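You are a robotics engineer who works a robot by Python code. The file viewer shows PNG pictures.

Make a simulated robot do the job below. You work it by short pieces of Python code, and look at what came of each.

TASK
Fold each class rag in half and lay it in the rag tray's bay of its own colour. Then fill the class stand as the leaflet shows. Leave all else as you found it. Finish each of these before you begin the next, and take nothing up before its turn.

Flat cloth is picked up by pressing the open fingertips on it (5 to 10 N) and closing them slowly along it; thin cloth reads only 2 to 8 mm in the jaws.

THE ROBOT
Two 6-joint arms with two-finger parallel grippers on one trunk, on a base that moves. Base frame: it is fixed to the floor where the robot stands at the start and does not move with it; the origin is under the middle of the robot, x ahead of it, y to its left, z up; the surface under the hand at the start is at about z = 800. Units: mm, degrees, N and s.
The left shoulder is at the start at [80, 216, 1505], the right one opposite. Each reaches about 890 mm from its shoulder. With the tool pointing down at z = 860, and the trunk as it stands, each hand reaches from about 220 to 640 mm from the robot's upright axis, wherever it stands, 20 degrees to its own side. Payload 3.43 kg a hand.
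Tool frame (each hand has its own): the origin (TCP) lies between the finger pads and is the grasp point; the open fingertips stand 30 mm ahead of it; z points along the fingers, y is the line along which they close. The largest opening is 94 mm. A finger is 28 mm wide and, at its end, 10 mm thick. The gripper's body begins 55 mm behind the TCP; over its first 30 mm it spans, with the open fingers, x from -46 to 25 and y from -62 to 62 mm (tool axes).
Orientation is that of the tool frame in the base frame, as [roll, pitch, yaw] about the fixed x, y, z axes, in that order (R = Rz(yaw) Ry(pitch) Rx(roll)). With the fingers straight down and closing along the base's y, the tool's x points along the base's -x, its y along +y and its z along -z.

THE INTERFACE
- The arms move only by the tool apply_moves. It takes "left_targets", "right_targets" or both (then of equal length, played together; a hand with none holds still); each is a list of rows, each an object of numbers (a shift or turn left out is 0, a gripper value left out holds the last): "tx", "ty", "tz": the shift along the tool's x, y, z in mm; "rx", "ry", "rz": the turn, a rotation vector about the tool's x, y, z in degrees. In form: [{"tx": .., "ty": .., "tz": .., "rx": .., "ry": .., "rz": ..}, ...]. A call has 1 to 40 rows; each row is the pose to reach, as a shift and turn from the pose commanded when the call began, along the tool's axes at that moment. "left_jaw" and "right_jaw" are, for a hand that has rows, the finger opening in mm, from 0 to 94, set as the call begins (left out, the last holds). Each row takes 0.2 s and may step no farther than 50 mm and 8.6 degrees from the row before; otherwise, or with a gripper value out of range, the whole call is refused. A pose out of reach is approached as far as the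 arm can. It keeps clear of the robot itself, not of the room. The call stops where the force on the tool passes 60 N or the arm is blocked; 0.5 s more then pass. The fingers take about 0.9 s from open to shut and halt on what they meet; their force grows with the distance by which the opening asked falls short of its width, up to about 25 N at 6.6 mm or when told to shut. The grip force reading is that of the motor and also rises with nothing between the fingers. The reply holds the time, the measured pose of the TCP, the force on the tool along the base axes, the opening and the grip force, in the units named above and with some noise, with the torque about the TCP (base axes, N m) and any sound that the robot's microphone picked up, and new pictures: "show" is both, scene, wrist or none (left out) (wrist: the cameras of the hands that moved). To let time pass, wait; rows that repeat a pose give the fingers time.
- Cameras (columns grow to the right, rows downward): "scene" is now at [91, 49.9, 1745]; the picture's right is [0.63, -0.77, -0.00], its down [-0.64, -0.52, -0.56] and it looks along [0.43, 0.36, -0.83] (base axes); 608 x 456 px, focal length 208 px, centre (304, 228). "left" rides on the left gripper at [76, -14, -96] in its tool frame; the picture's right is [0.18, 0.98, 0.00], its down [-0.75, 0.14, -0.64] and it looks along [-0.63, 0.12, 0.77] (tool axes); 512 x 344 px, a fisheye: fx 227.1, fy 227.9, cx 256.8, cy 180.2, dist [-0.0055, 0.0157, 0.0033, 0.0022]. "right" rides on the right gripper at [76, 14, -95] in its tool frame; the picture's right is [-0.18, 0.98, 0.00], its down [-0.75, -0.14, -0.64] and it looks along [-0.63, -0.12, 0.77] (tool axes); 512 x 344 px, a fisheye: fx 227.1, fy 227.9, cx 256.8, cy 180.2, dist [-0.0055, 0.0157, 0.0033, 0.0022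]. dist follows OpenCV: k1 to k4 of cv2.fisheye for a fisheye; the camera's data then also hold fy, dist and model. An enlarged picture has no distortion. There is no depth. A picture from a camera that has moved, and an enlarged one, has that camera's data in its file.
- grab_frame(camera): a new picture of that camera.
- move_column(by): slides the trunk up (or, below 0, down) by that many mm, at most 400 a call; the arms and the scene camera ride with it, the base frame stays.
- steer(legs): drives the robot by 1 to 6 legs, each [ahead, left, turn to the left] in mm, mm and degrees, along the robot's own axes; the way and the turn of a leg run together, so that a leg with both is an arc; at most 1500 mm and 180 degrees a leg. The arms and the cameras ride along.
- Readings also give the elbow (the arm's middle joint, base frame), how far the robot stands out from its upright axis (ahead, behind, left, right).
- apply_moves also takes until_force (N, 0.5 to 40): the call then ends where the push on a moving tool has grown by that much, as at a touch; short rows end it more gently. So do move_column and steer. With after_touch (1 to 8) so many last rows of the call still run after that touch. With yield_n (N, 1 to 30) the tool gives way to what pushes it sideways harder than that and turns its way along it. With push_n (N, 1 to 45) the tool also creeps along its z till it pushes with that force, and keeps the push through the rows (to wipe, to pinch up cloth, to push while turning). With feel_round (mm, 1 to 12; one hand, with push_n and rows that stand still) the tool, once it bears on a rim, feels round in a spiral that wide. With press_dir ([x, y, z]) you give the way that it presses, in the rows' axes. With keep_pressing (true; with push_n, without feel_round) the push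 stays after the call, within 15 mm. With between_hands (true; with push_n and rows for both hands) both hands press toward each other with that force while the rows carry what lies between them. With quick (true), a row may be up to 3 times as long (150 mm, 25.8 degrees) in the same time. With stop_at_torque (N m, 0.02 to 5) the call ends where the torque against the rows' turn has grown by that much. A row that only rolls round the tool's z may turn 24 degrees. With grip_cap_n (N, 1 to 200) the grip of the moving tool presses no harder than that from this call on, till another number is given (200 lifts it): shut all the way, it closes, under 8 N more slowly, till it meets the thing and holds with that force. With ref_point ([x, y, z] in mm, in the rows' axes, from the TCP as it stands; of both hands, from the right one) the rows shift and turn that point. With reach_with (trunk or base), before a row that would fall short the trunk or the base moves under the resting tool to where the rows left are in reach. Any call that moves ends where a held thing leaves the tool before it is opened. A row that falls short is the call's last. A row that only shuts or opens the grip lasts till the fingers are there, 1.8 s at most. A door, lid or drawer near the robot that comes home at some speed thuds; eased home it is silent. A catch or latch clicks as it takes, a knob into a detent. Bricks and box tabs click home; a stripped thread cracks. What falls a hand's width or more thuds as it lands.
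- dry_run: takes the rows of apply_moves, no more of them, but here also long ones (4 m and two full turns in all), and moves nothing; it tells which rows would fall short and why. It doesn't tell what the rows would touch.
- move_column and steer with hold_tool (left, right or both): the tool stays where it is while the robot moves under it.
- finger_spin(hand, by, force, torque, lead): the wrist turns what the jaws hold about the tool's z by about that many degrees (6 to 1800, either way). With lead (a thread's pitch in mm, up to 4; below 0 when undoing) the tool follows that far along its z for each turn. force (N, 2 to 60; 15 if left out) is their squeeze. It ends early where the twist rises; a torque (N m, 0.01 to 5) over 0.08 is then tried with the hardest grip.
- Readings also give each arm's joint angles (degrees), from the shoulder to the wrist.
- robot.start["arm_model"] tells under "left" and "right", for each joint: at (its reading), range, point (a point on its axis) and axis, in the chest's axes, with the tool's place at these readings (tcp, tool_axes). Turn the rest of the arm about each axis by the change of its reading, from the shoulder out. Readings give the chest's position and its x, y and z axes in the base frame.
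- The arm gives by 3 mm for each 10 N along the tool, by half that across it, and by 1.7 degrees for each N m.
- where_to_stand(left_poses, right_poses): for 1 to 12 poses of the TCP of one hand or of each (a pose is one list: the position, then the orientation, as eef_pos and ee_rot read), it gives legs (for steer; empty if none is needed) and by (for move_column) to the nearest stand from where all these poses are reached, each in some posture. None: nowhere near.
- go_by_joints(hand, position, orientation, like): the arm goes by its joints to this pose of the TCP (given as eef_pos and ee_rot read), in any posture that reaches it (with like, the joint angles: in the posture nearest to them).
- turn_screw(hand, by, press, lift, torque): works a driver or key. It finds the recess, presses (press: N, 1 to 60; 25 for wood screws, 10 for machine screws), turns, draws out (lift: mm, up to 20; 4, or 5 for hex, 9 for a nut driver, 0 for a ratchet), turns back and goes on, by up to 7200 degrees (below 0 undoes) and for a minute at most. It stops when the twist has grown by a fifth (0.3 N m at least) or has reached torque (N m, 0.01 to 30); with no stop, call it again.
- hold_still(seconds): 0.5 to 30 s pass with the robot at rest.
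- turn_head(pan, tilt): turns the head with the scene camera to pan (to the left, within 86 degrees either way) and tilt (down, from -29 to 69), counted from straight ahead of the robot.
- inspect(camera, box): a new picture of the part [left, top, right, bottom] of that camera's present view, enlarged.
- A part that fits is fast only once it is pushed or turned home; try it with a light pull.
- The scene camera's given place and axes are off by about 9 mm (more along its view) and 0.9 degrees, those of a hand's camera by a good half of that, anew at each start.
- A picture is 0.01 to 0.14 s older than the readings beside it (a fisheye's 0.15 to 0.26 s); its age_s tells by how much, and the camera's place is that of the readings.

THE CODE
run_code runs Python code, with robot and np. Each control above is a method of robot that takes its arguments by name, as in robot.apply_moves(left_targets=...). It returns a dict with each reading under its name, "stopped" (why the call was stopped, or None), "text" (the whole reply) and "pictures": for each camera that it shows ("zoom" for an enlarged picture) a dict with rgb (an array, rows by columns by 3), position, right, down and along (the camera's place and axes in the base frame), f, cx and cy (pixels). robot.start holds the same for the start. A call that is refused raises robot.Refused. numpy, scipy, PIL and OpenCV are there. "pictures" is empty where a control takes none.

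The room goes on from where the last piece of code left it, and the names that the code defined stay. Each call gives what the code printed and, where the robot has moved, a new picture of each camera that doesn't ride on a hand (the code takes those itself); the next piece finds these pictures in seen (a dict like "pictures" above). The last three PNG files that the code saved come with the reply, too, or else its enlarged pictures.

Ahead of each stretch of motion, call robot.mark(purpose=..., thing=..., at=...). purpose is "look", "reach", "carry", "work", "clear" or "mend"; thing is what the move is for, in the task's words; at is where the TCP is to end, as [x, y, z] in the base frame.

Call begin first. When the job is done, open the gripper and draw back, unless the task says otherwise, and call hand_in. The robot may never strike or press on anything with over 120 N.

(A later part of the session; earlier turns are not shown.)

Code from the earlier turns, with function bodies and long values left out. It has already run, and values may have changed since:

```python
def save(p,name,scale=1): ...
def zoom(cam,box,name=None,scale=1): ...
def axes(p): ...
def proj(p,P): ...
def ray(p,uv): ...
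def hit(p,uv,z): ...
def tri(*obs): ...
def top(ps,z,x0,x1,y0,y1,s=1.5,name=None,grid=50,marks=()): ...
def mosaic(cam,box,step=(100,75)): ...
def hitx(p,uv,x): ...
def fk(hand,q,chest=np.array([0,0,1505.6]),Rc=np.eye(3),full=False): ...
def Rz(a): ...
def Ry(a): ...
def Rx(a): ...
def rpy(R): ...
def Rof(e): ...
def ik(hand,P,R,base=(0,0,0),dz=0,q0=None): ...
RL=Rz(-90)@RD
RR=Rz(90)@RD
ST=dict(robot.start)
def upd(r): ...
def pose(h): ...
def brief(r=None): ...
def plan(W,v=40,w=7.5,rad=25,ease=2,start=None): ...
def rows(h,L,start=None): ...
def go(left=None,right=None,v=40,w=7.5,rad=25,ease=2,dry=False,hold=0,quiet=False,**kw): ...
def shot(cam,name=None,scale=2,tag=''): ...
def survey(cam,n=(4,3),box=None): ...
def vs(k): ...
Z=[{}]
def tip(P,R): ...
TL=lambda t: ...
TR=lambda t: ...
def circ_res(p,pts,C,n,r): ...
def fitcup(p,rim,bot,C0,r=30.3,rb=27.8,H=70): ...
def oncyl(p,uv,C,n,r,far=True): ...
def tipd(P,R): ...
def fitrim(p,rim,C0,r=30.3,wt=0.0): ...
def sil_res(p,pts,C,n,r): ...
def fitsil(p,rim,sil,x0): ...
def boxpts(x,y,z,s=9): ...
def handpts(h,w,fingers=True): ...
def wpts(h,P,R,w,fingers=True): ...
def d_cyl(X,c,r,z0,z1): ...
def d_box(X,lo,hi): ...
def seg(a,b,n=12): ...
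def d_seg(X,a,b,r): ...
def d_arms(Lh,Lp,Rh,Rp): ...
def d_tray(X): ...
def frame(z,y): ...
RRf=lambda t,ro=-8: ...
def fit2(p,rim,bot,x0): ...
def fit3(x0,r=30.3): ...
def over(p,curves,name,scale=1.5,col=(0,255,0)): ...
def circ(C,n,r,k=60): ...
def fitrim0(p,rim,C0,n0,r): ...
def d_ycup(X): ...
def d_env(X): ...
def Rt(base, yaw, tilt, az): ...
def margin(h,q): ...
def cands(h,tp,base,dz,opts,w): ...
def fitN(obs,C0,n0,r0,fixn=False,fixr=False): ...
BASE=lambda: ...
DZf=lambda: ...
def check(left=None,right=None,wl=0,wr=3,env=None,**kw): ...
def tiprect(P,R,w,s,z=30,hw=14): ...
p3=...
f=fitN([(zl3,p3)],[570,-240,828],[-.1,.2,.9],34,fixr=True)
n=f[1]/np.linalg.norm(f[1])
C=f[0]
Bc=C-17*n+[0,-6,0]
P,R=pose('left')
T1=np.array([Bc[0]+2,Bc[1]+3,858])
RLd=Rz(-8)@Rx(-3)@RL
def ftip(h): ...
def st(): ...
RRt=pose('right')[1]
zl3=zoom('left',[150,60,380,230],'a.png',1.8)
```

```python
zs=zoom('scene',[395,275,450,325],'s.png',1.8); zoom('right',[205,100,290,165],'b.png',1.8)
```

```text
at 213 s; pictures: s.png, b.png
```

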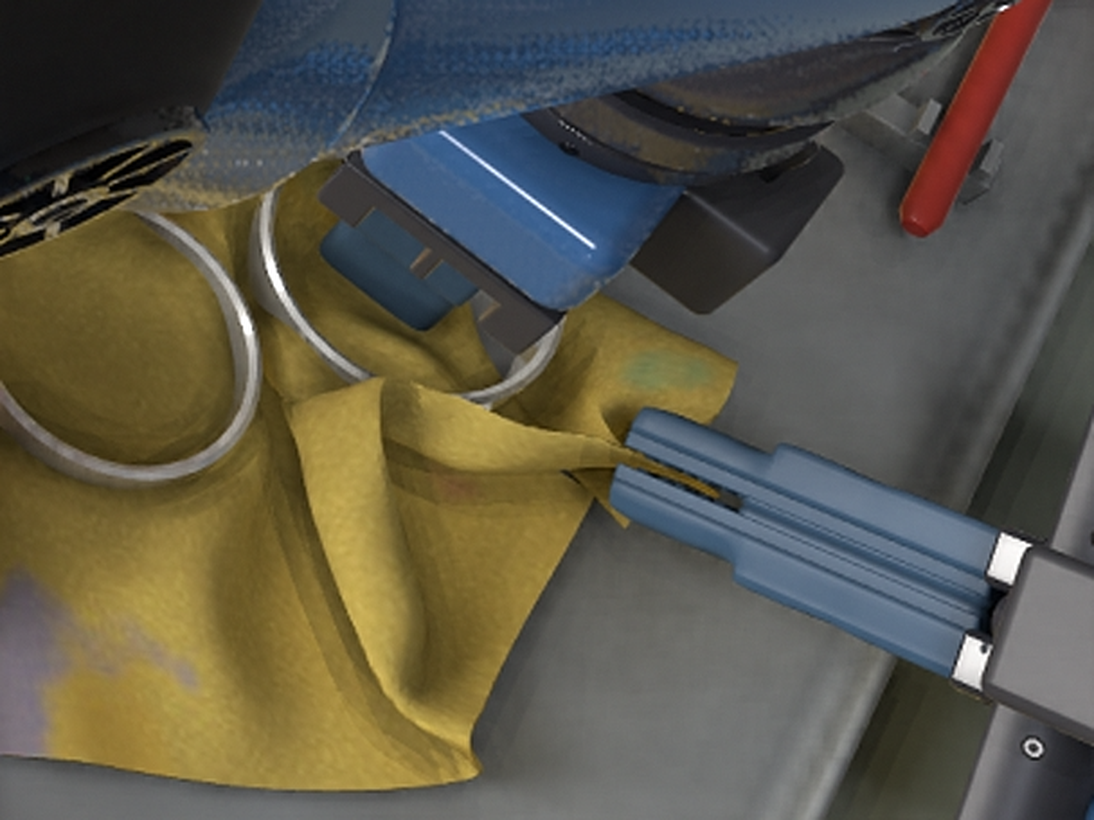

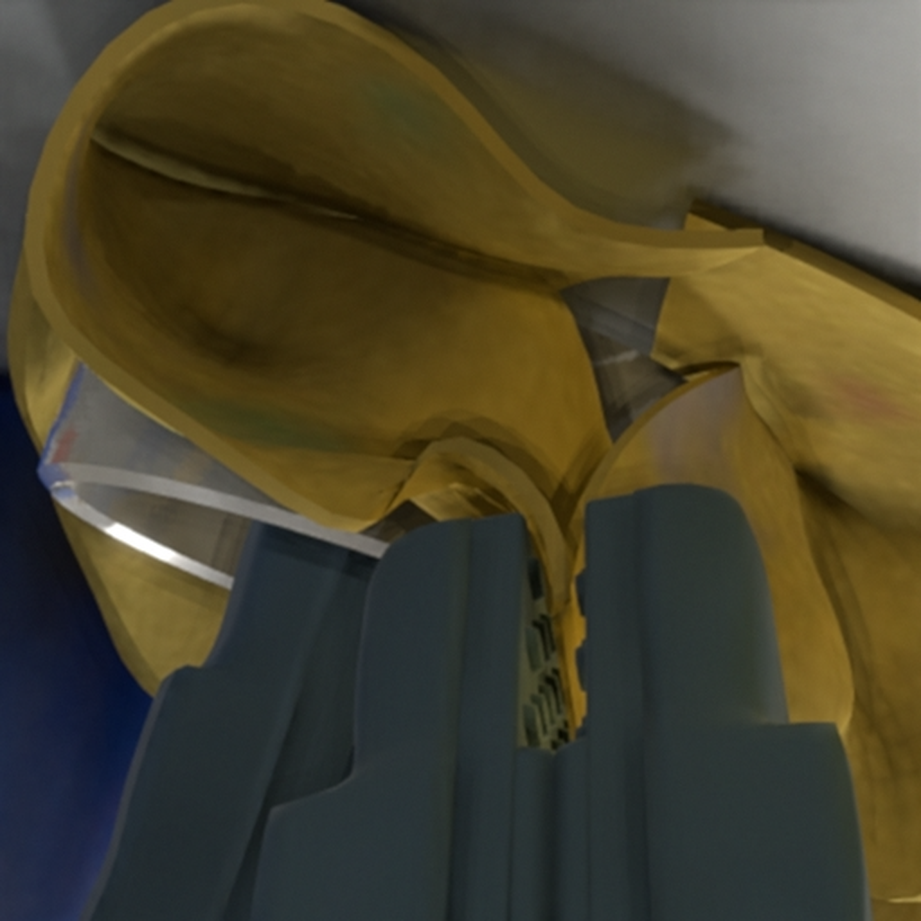

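```python
P,R=pose('left')
robot.mark(purpose="mend",thing="yellow rag",at=[572,-216,848])
go(left=[(P+[0,2,11],R)],v=6,ease=0,quiet=True); st()
P,R=pose('left')
go(left=[([P[0]-4,P[1]+33,847.5],R)],v=4,ease=0,quiet=True,until_force=3.5); st()
zl3=zoom('left',[150,60,380,230],'a.png',1.8); zr3=zoom('right',[170,70,340,210],'b.png',1.6); zs=zoom('scene',[385,265,450,325],'s.png',1.6)
```

```text
t 213.7 None | L tip [ 572.9 -245.9  814. ] F [0.8, -1.5, 1.5] w 0.0 | R tip [ 556.8 -310.2  839.2] F [0.0, 0.9, -1.2] w 2.5
t 215.1 stopped in row 5 (left hand): the force on the tool changed by as much as was asked; the commanded pose now lies on the row's line, as far along as the tool got | L tip [ 574.7 -236.4  815.2] F [-0.4, -0.5, 2.1] w 0.0 | R tip [ 558.1 -307.8  839.1] F [0.1, 2.4, -1.1] w 2.5
at 215 s; pictures: scene, a.png, b.png, s.png
```

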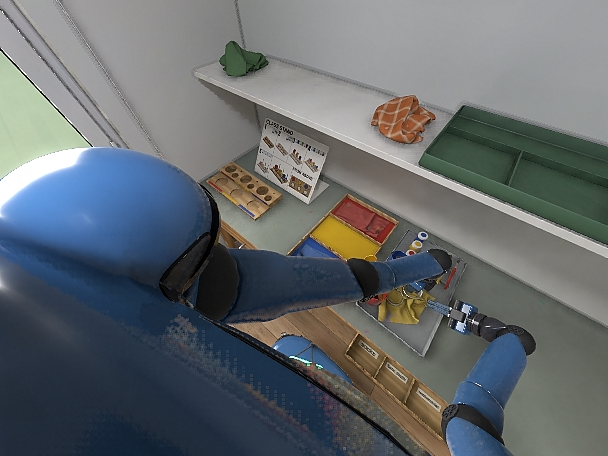

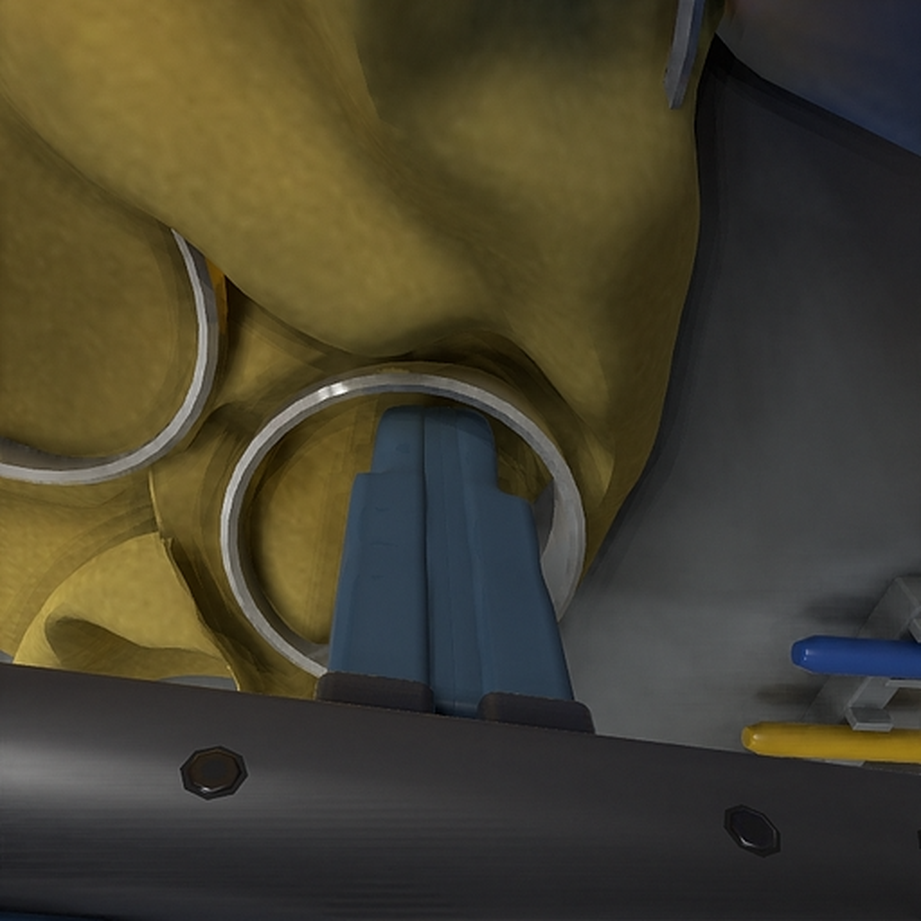

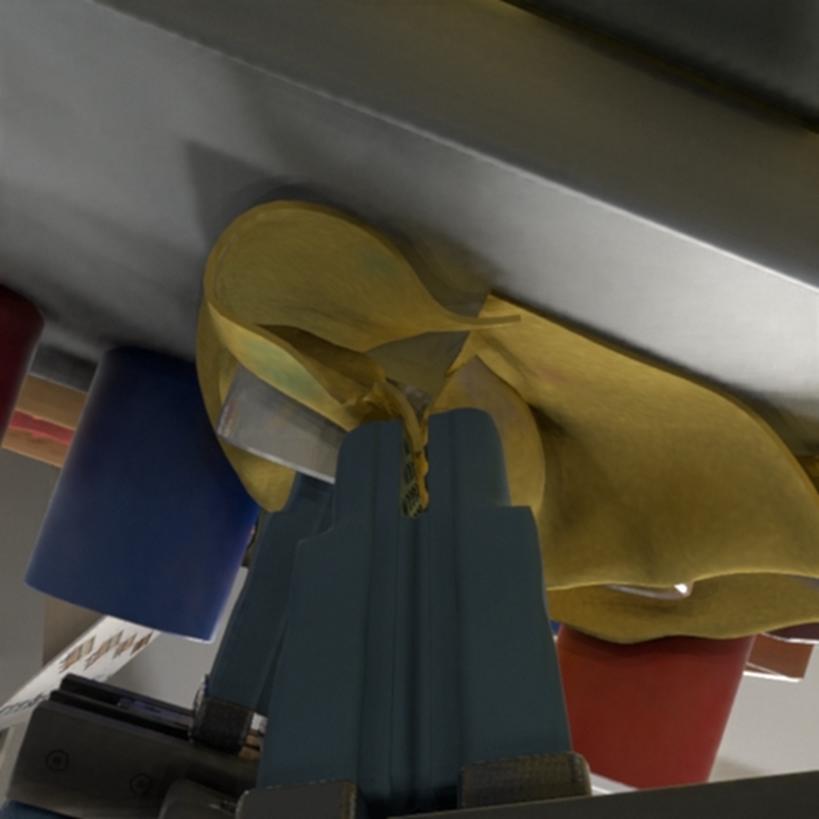

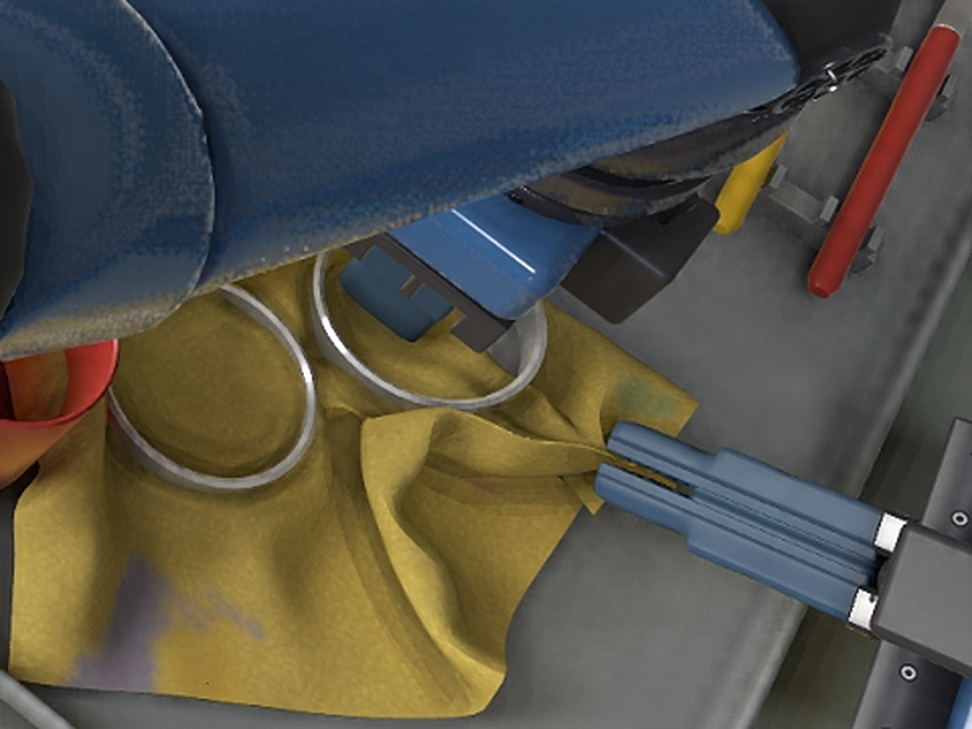

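```python
P,R=pose('left')
RLd=Rz(-25)@Rx(-17)@RL
xh=np.array([np.cos(np.radians(65)),np.sin(np.radians(65)),0])
Cd=np.array([571,-246,824.])
Tp=Cd-13*xh+[0,0,4]
Lw=[(P+[-1,-5,38],R),tip(Tp+[0,0,58],RLd)]
Rw=[tip([557,-303,836],RRt),tip([557,-301,834],RRt)]
o=check(Lw,Rw,wl=52,v=16,rad=10)
robot.mark(purpose="mend",thing="yellow rag",at=list(tip(Tp+[0,0,28],RLd)[0]))
go(left=Lw,right=Rw,v=16,w=6,rad=10,quiet=True); st()
upd(robot.move_column(by=-30,hold_tool='right')); st()
upd(robot.apply_moves(left_targets=Z,left_jaw=52)); st()
zl3=zoom('left',[150,60,380,230],'a.png',1.8); zr3=zoom('right',[170,70,340,210],'b.png',1.6)
```

```text
rows 8 min envL,envR,arms,-ikL,-ikR [38. 75. 39. -0. -0.] at [0 7 6 5 0]
t 217.1 None | L tip [ 562.7 -257.7  885.9] F [0.6, -0.2, 0.2] w 0.0 | R tip [ 556.4 -302.8  833.9] F [0.1, -0.4, -0.3] w 2.5
t 218.1 None | L tip [ 564.  -257.   854.1] F [0.3, -0.8, 0.2] w 0.0 | R tip [ 556.  -302.2  834.3] F [-0.6, 0.8, -0.4] w 2.5
t 219.0 None | L tip [ 564.3 -256.7  853.6] F [-0.3, 0.1, -0.2] w 52.0 | R tip [ 556.1 -302.3  834.3] F [-0.2, 0.8, -1.0] w 2.5
at 219 s; pictures: scene, a.png, b.png
```

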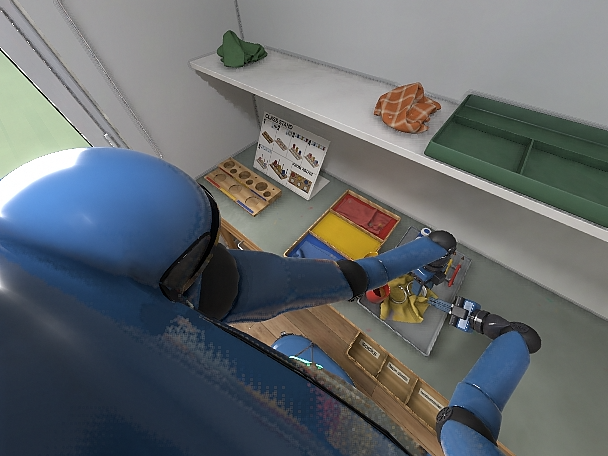

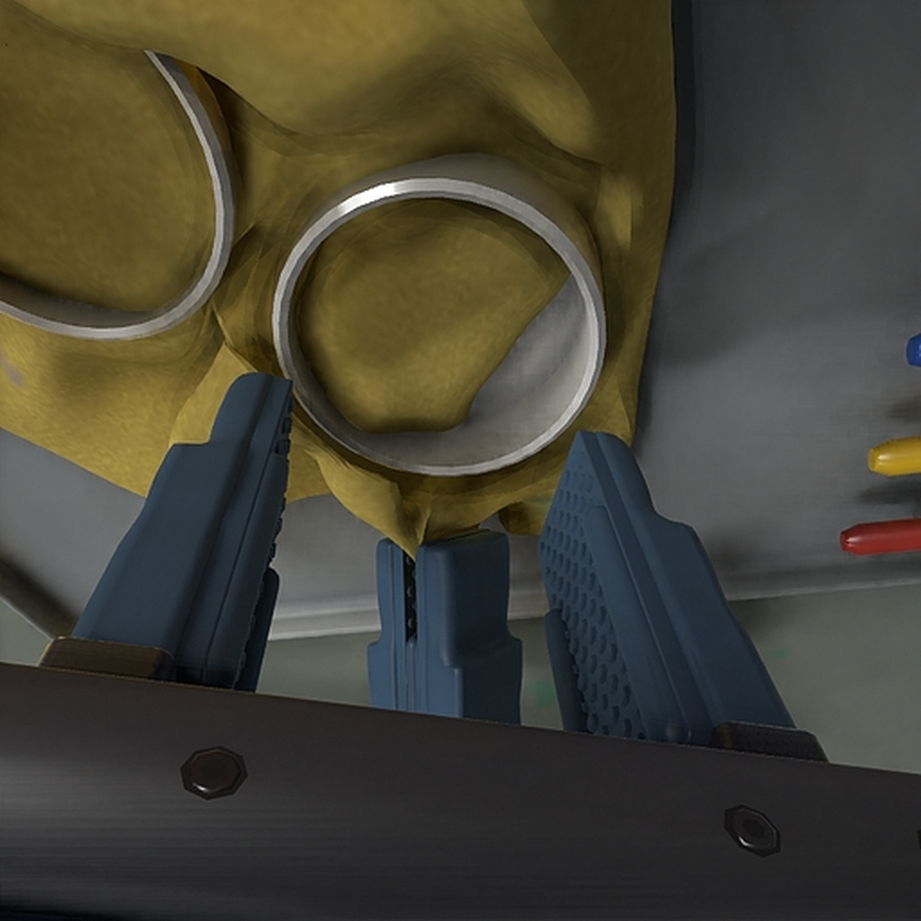

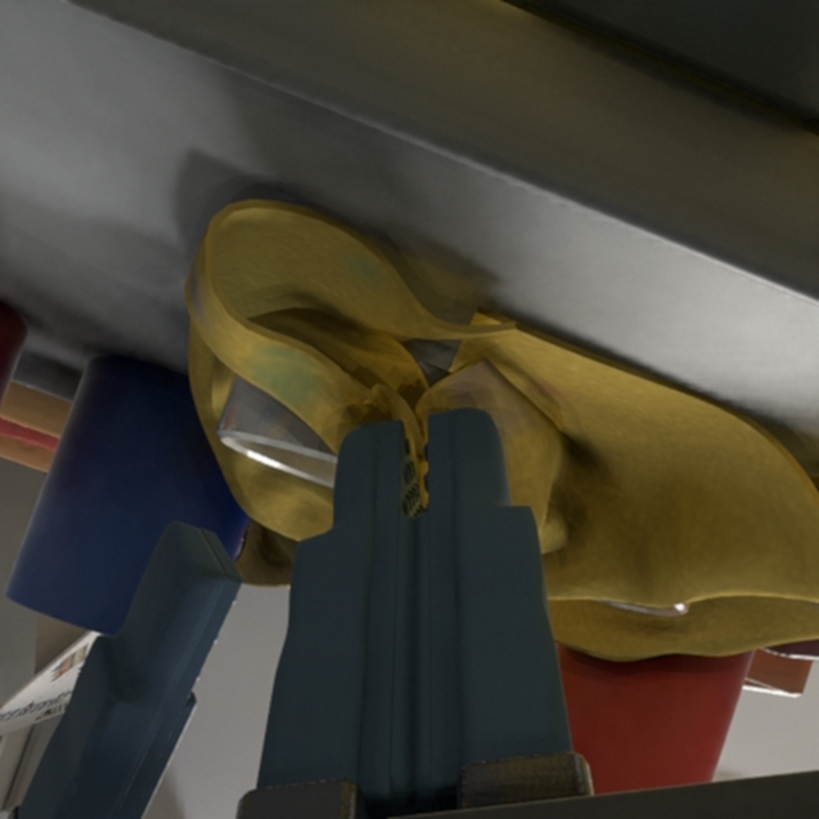

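```python
p3=np.array([(273,320),(290,255),(340,200),(410,177),(480,185),(545,220),(592,280),(606,340),(590,405),(545,455),(470,476),(390,467),(325,432),(285,380)])/1.8
f=fitN([(zl3,p3)],[570,-240,828],[-.1,.2,.9],34,fixr=True); print(f)
P,R=pose('left')
def fingerpair(z,ua,ub,w,P,R):
    da=R.T@ray(z,ua);db=R.T@ray(z,ub);c=R.T@(z['position']-P)
    A=np.c_[-da,db]; s,res,_,_=np.linalg.lstsq(A,np.array([0,w,0.]),rcond=None)
    return c+s[0]*da,c+s[1]*db
a,b=fingerpair(zl3,np.array([292,380])/1.8,np.array([578,432])/1.8,52,P,R); print(a,b)
print('dish in tool',R.T@(f[0]-P), R.T@f[1])
```

```text
(array([ 568.7, -245.6,  827.4]), array([ -8.,   6., 100.]), np.float64(34.0), np.float64(0.68))
[ 19.4 -26.5  26.6] [19.2 25.5 26.5]
dish in tool [18.9 -0.6 51.8] [-26.4  -9.9 -96.5]
at 219 s; pictures: none, as the robot has not moved
```

```python
P,R=pose('left')
robot.mark(purpose="mend",thing="yellow rag",at=list(P+25*R[:,2]))
go(left=[(P+17*R[:,2]+R[:,1]*0.5+xh*(-1.5),R)],v=10,quiet=True)
def down(h): return [float(x) for x in pose(h)[1].T@np.array([0,0,-1.])]
upd(robot.apply_moves(left_targets=Z*8,push_n=24,press_dir=down('left'),keep_pressing=True)); st()
zl3=zoom('left',[150,60,380,230],'a.png',1.8); zr3=zoom('right',[170,70,340,210],'b.png',1.6)
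```

```text
t 221.9 None | L tip [ 562.7 -265.7  831.3] F [0.9, -1.7, 11.2] w 51.4 | R tip [ 556.1 -301.2  835.8] F [-0.5, -0.2, -1.0] w 2.5
at 223 s; pictures: scene, a.png, b.png
```

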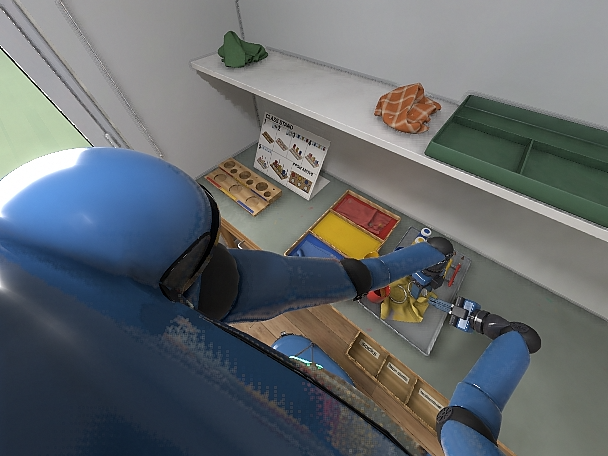

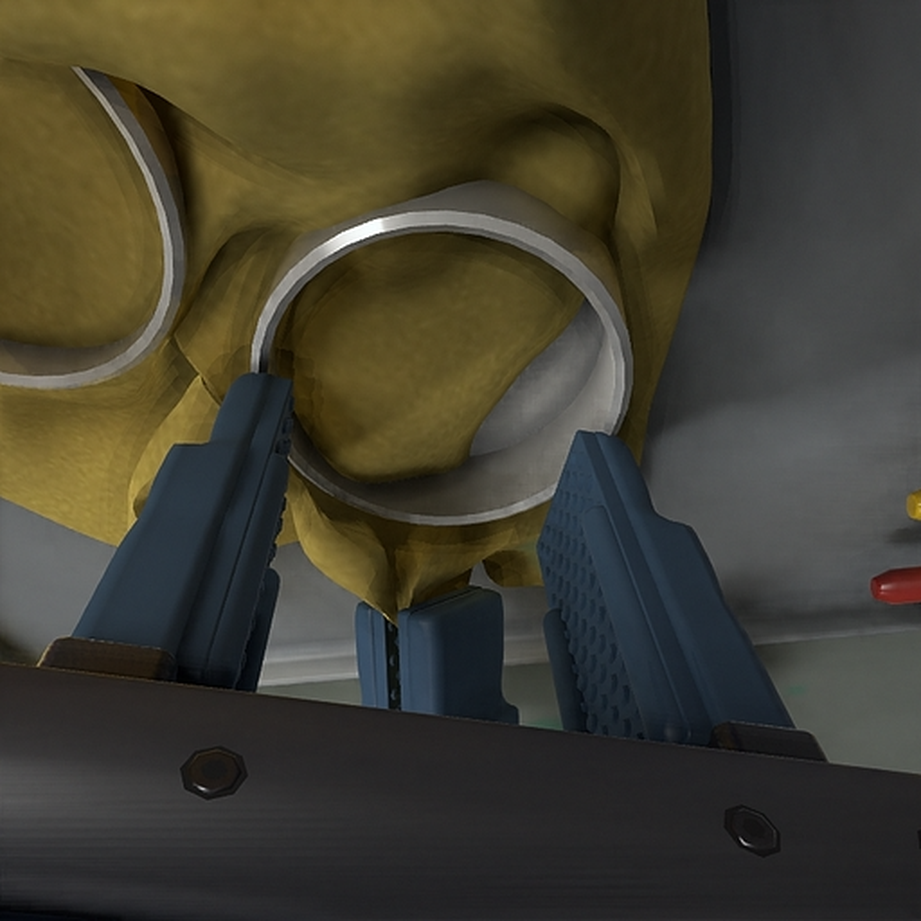

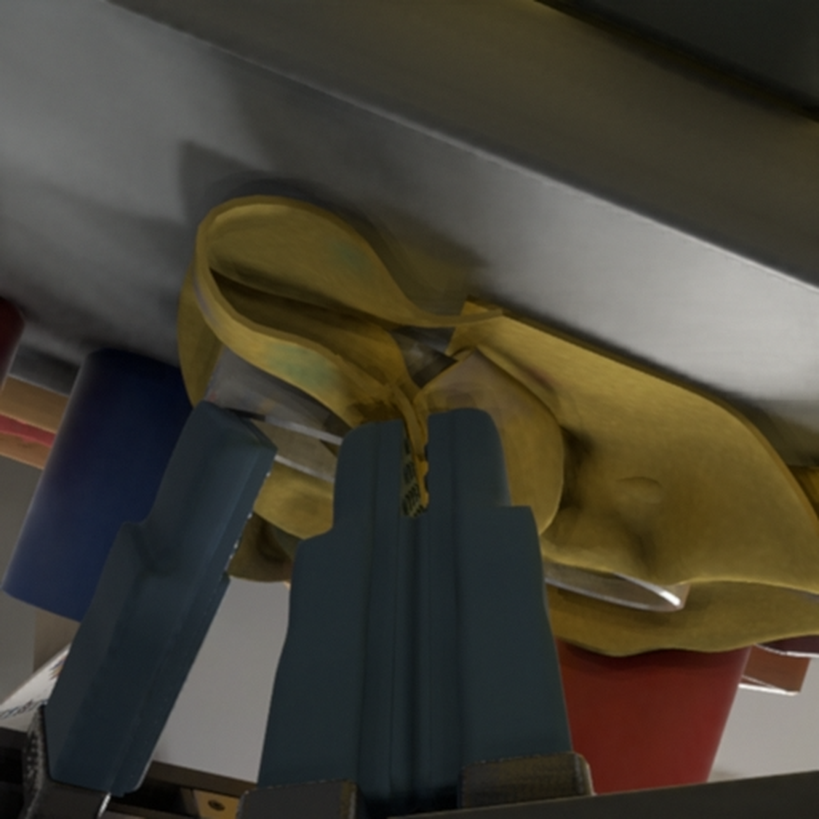

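```python
Rw=[tip([570,-314,845],RRt),tip([575,-318,868],RRt)]
o=check(None,Rw,wl=52,v=8)
robot.mark(purpose="mend",thing="yellow rag",at=list(Rw[-1][0]))
go(right=Rw,v=2.5,ease=0,rad=5,quiet=True,until_force=12); st()
zl3=zoom('left',[150,60,380,230],'a.png',1.8); zr3=zoom('right',[170,70,340,210],'b.png',1.6)
```

```text
rows 8 min envL,envR,arms,-ikL,-ikR [23. 66. 18. -0. -0.] at [0 4 0 0 6]
t 227.0 stopped in row 18 (right hand): the force on the tool changed by as much as was asked; the commanded pose now lies on the row's line, as far along as the tool got | L tip [ 565.1 -267.3  830.2] F [0.8, -4.3, 22.5] w 51.1 | R tip [ 571.7 -314.4  859.8] F [-0.6, 3.4, -5.4] w 2.6
at 227 s; pictures: scene, a.png, b.png
```

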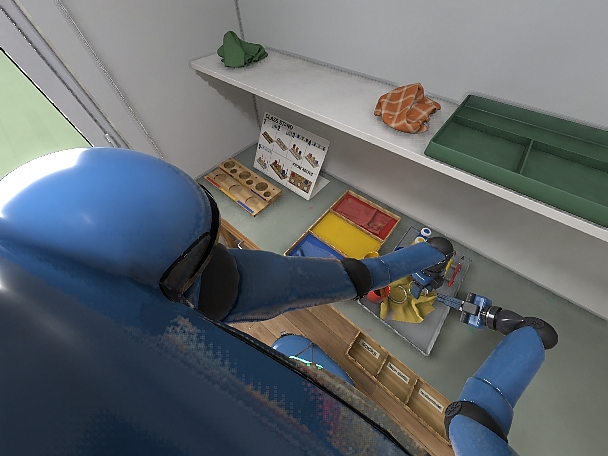

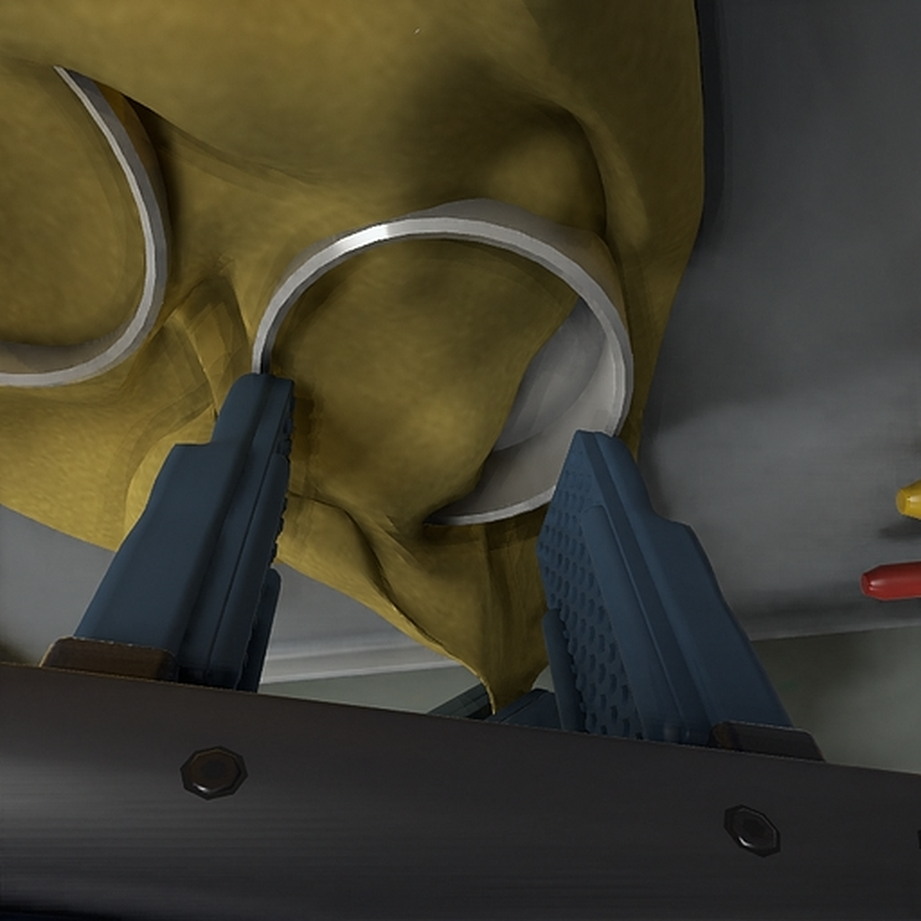

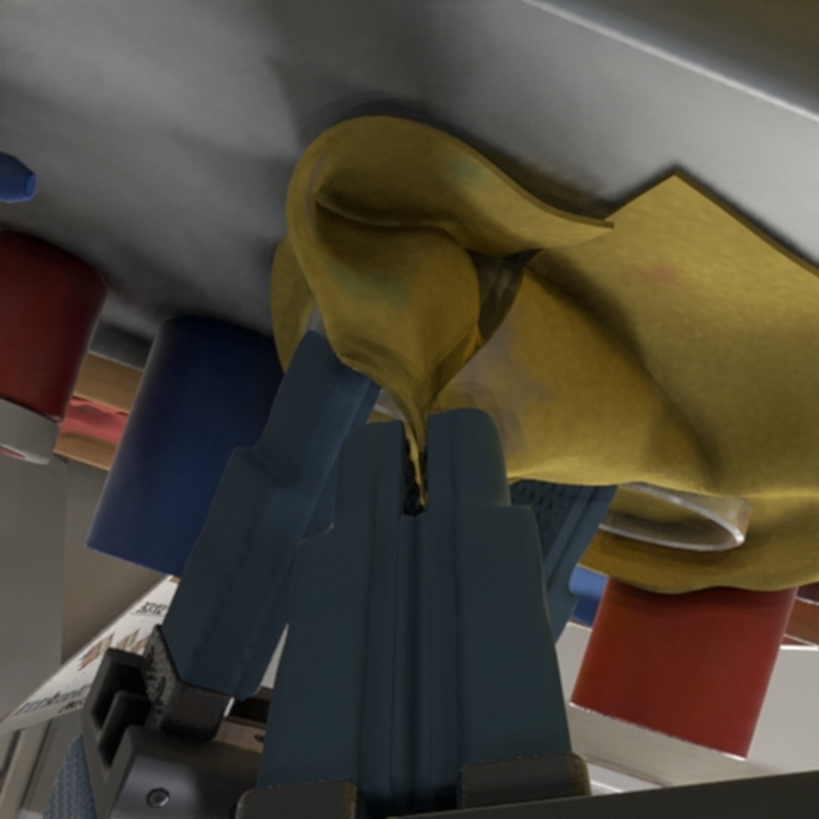

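```python
RR2=Rt(RR,25,38,100)
Rw=[tip([580,-328,843],Rt(RR,25,44,90)),tip([589,-337,826],RR2)]
o=check(None,Rw+[tip([597,-356,826],RR2)],wl=52,v=8)
robot.mark(purpose="mend",thing="yellow rag",at=list(tip([597,-356,826],RR2)[0]))
go(right=Rw,v=7,w=3,ease=1,rad=5,quiet=True); st()
go(right=[tip([596,-353,826],RR2)],v=2.5,ease=0,quiet=True,until_force=13); st()
zl3=zoom('left',[150,60,380,230],'a.png',1.8); zr3=zoom('right',[170,70,340,210],'b.png',1.6)
```

```text
rows 10 min envL,envR,arms,-ikL,-ikR [21. 39. 25. -0. -0.] at [0 7 0 0 4]
t 228.9 None | L tip [ 565.4 -269.6  830.1] F [4.2, -10.2, 23.2] w 51.1 | R tip [ 585.8 -333.5  825.5] F [-8.1, 14.4, -1.5] w 2.2
t 231.2 stopped in row 9 (right hand): the force on the tool changed by as much as was asked; the commanded pose now lies on the row's line, as far along as the tool got | L tip [ 567.7 -273.1  830.5] F [7.7, -14.1, 24.9] w 51.0 | R tip [ 588.2 -342.1  823.3] F [-5.4, 10.7, -0.4] w 2.1
at 231 s; pictures: scene, a.png, b.png
```

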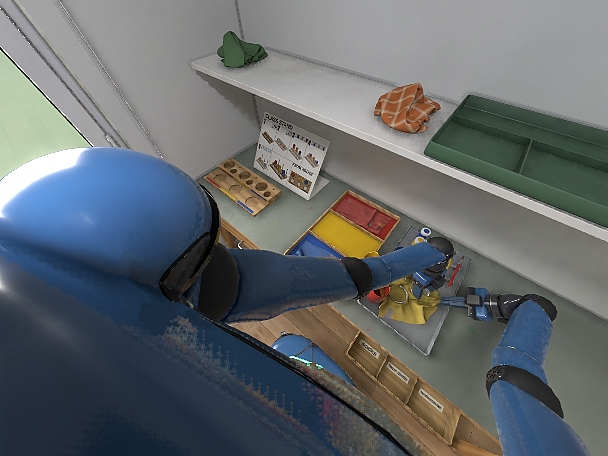

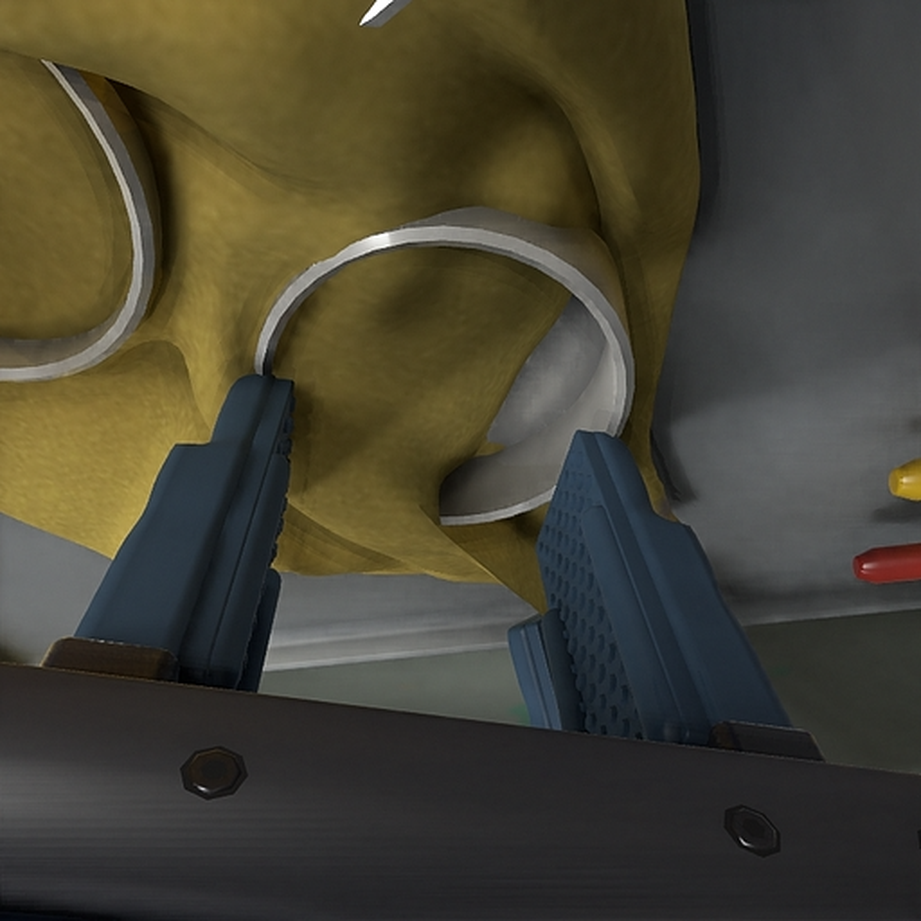

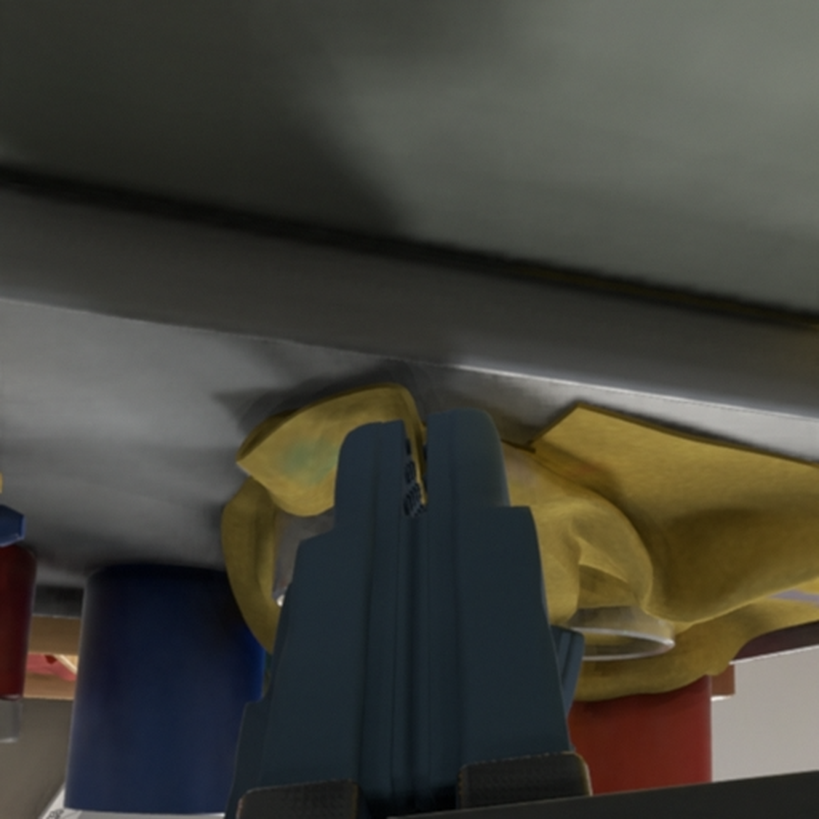

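```python
robot.mark(purpose="mend",thing="yellow rag",at=list(tip([577,-328,840],RR2)[0]))
go(right=[tip([578,-328,838],RR2)],v=8,quiet=True); st()
zs=zoom('scene',[385,262,455,325],'s.png',1.8); zr3=zoom('right',[170,70,340,210],'b.png',1.8); zl3=zoom('left',[150,60,380,230],'a.png',1.8)
```

```text
t 232.7 None | L tip [ 567.  -269.   830.1] F [2.6, -6.1, 23.7] w 51.0 | R tip [ 580.9 -331.6  837.9] F [-0.6, 1.4, -1.0] w 2.1
at 233 s; pictures: scene, s.png, b.png, a.png
```

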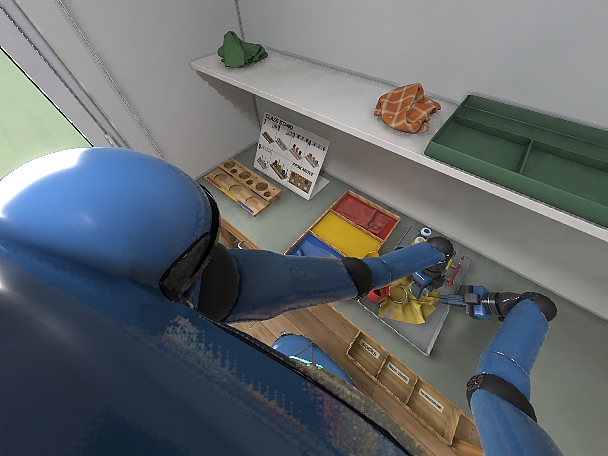

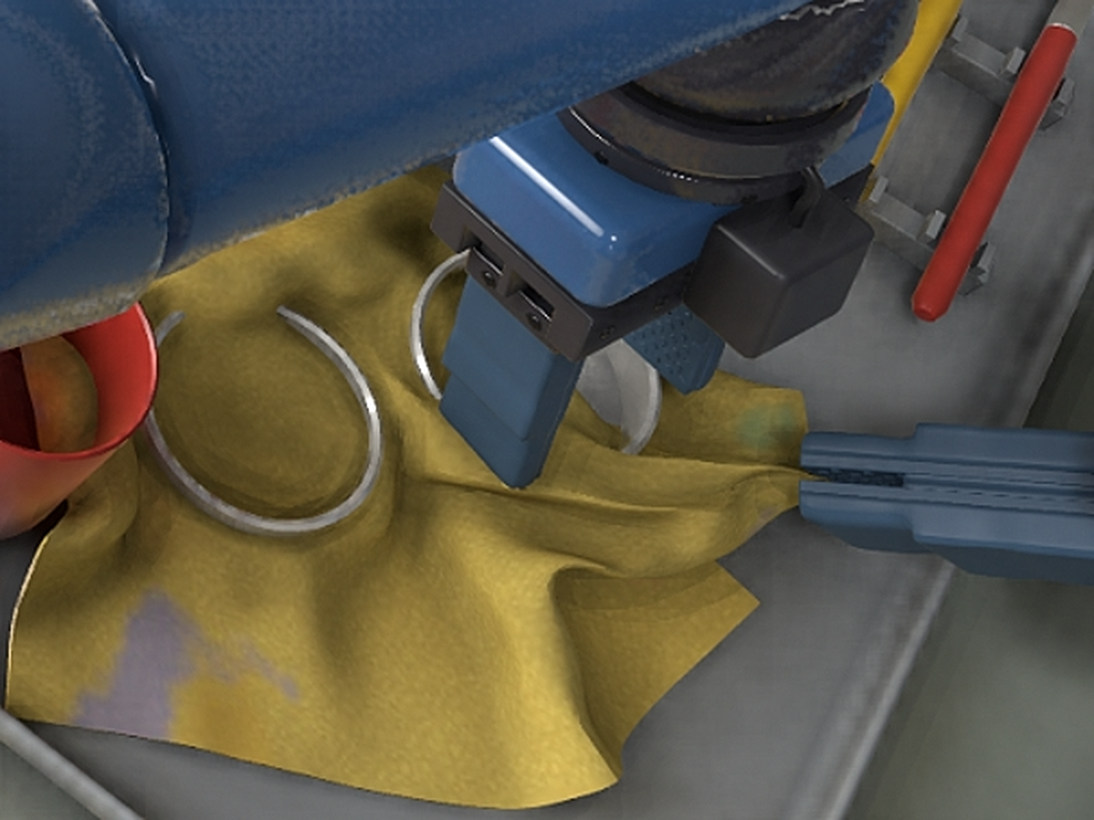

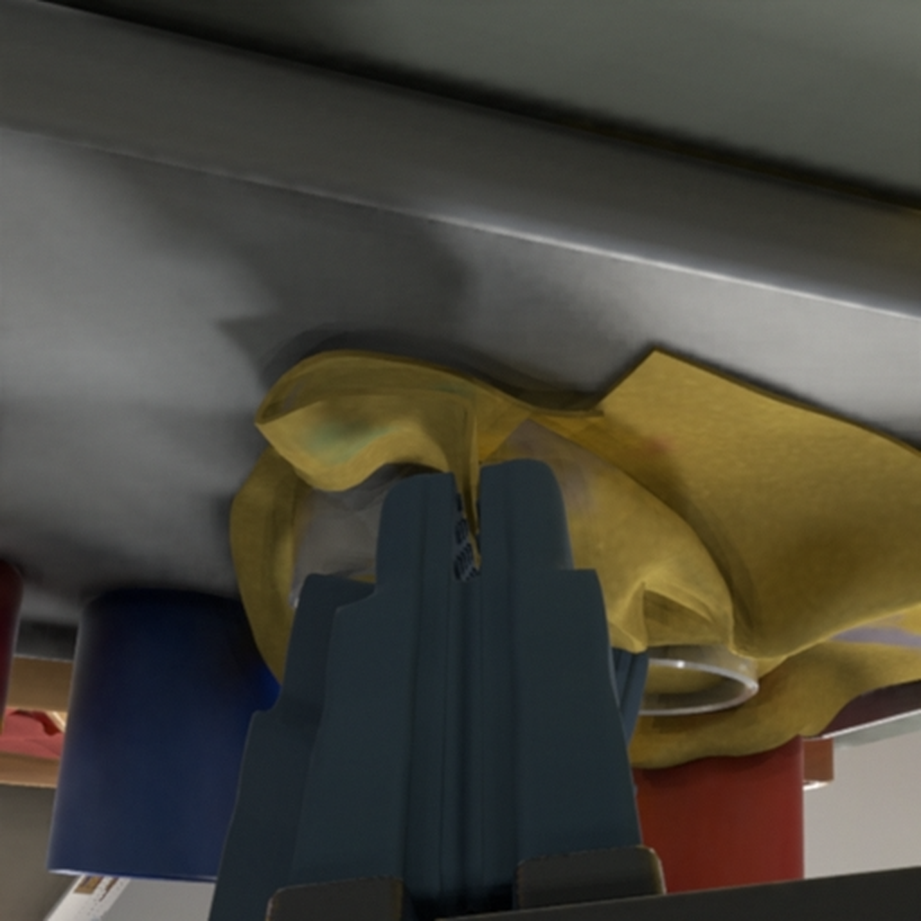

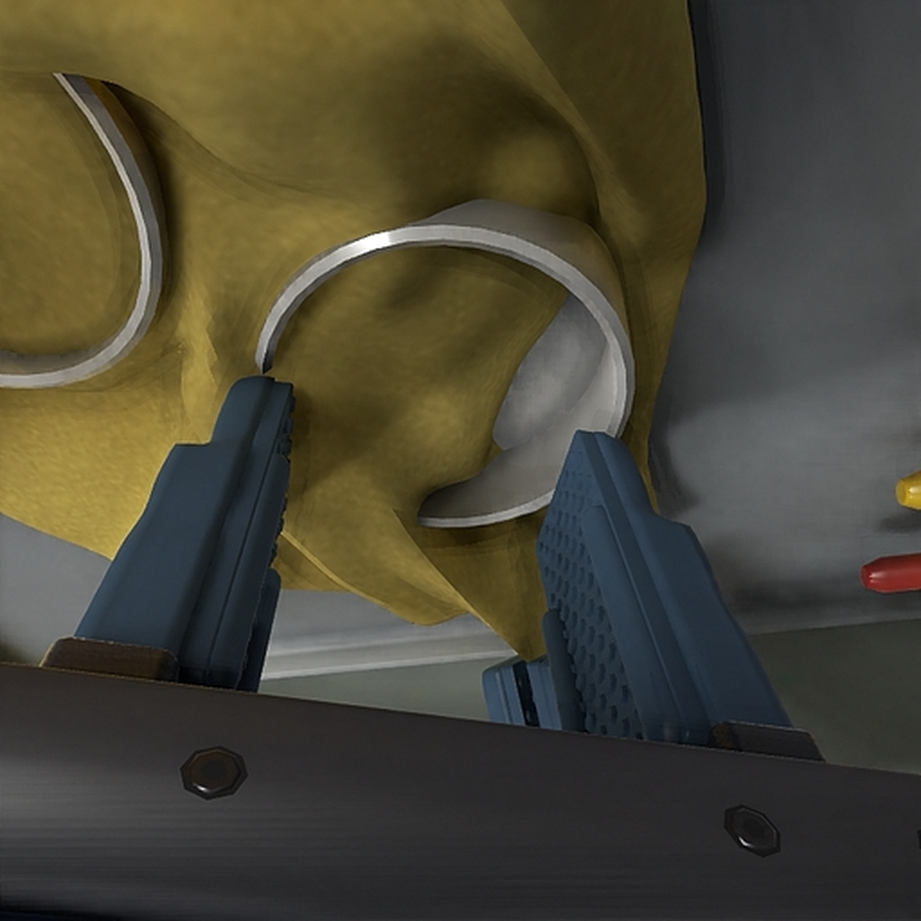

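```python
zr_a=zr3
for z in(810,818,826): print(z,hit(zr_a,np.array([258,420])/1.8,z).round(),hit(zr_a,np.array([330,352])/1.8,z).round())
RR3=Rt(RR,10,32,95)
P,R=pose('right')
Rw=[(P-14*R[:,2],R),tip([600,-330,852],RR3)]
o=check(None,Rw,wl=52,wr=36,v=10)
robot.mark(purpose="mend",thing="yellow rag",at=list(Rw[-1][0]))
upd(robot.apply_moves(right_targets=Z,right_jaw=14))
go(right=Rw,v=10,w=4,rad=5,quiet=True,right_jaw=36); st()
zs=zoom('scene',[385,262,455,325],'s.png',1.8); zr3=zoom('right',[170,70,340,210],'b.png',1.8); zl3=zoom('left',[150,60,380,230],'a.png',1.8)
```

```text
810 [ 611. -293.  810.] [ 601. -320.  810.]
818 [ 611. -310.  818.] [ 602. -334.  818.]
826 [ 611. -327.  826.] [ 603. -348.  826.]
rows 6 min envL,envR,arms,-ikL,-ikR [21. 28. 19. -0. -0.] at [0 5 0 0 1]
t 236.0 None | L tip [ 565.7 -269.2  830.7] F [1.4, -3.8, 25.2] w 51.0 | R tip [ 597.9 -330.1  852.5] F [0.5, 0.3, -0.1] w 36.4
at 236 s; pictures: scene, s.png, b.png, a.png
```

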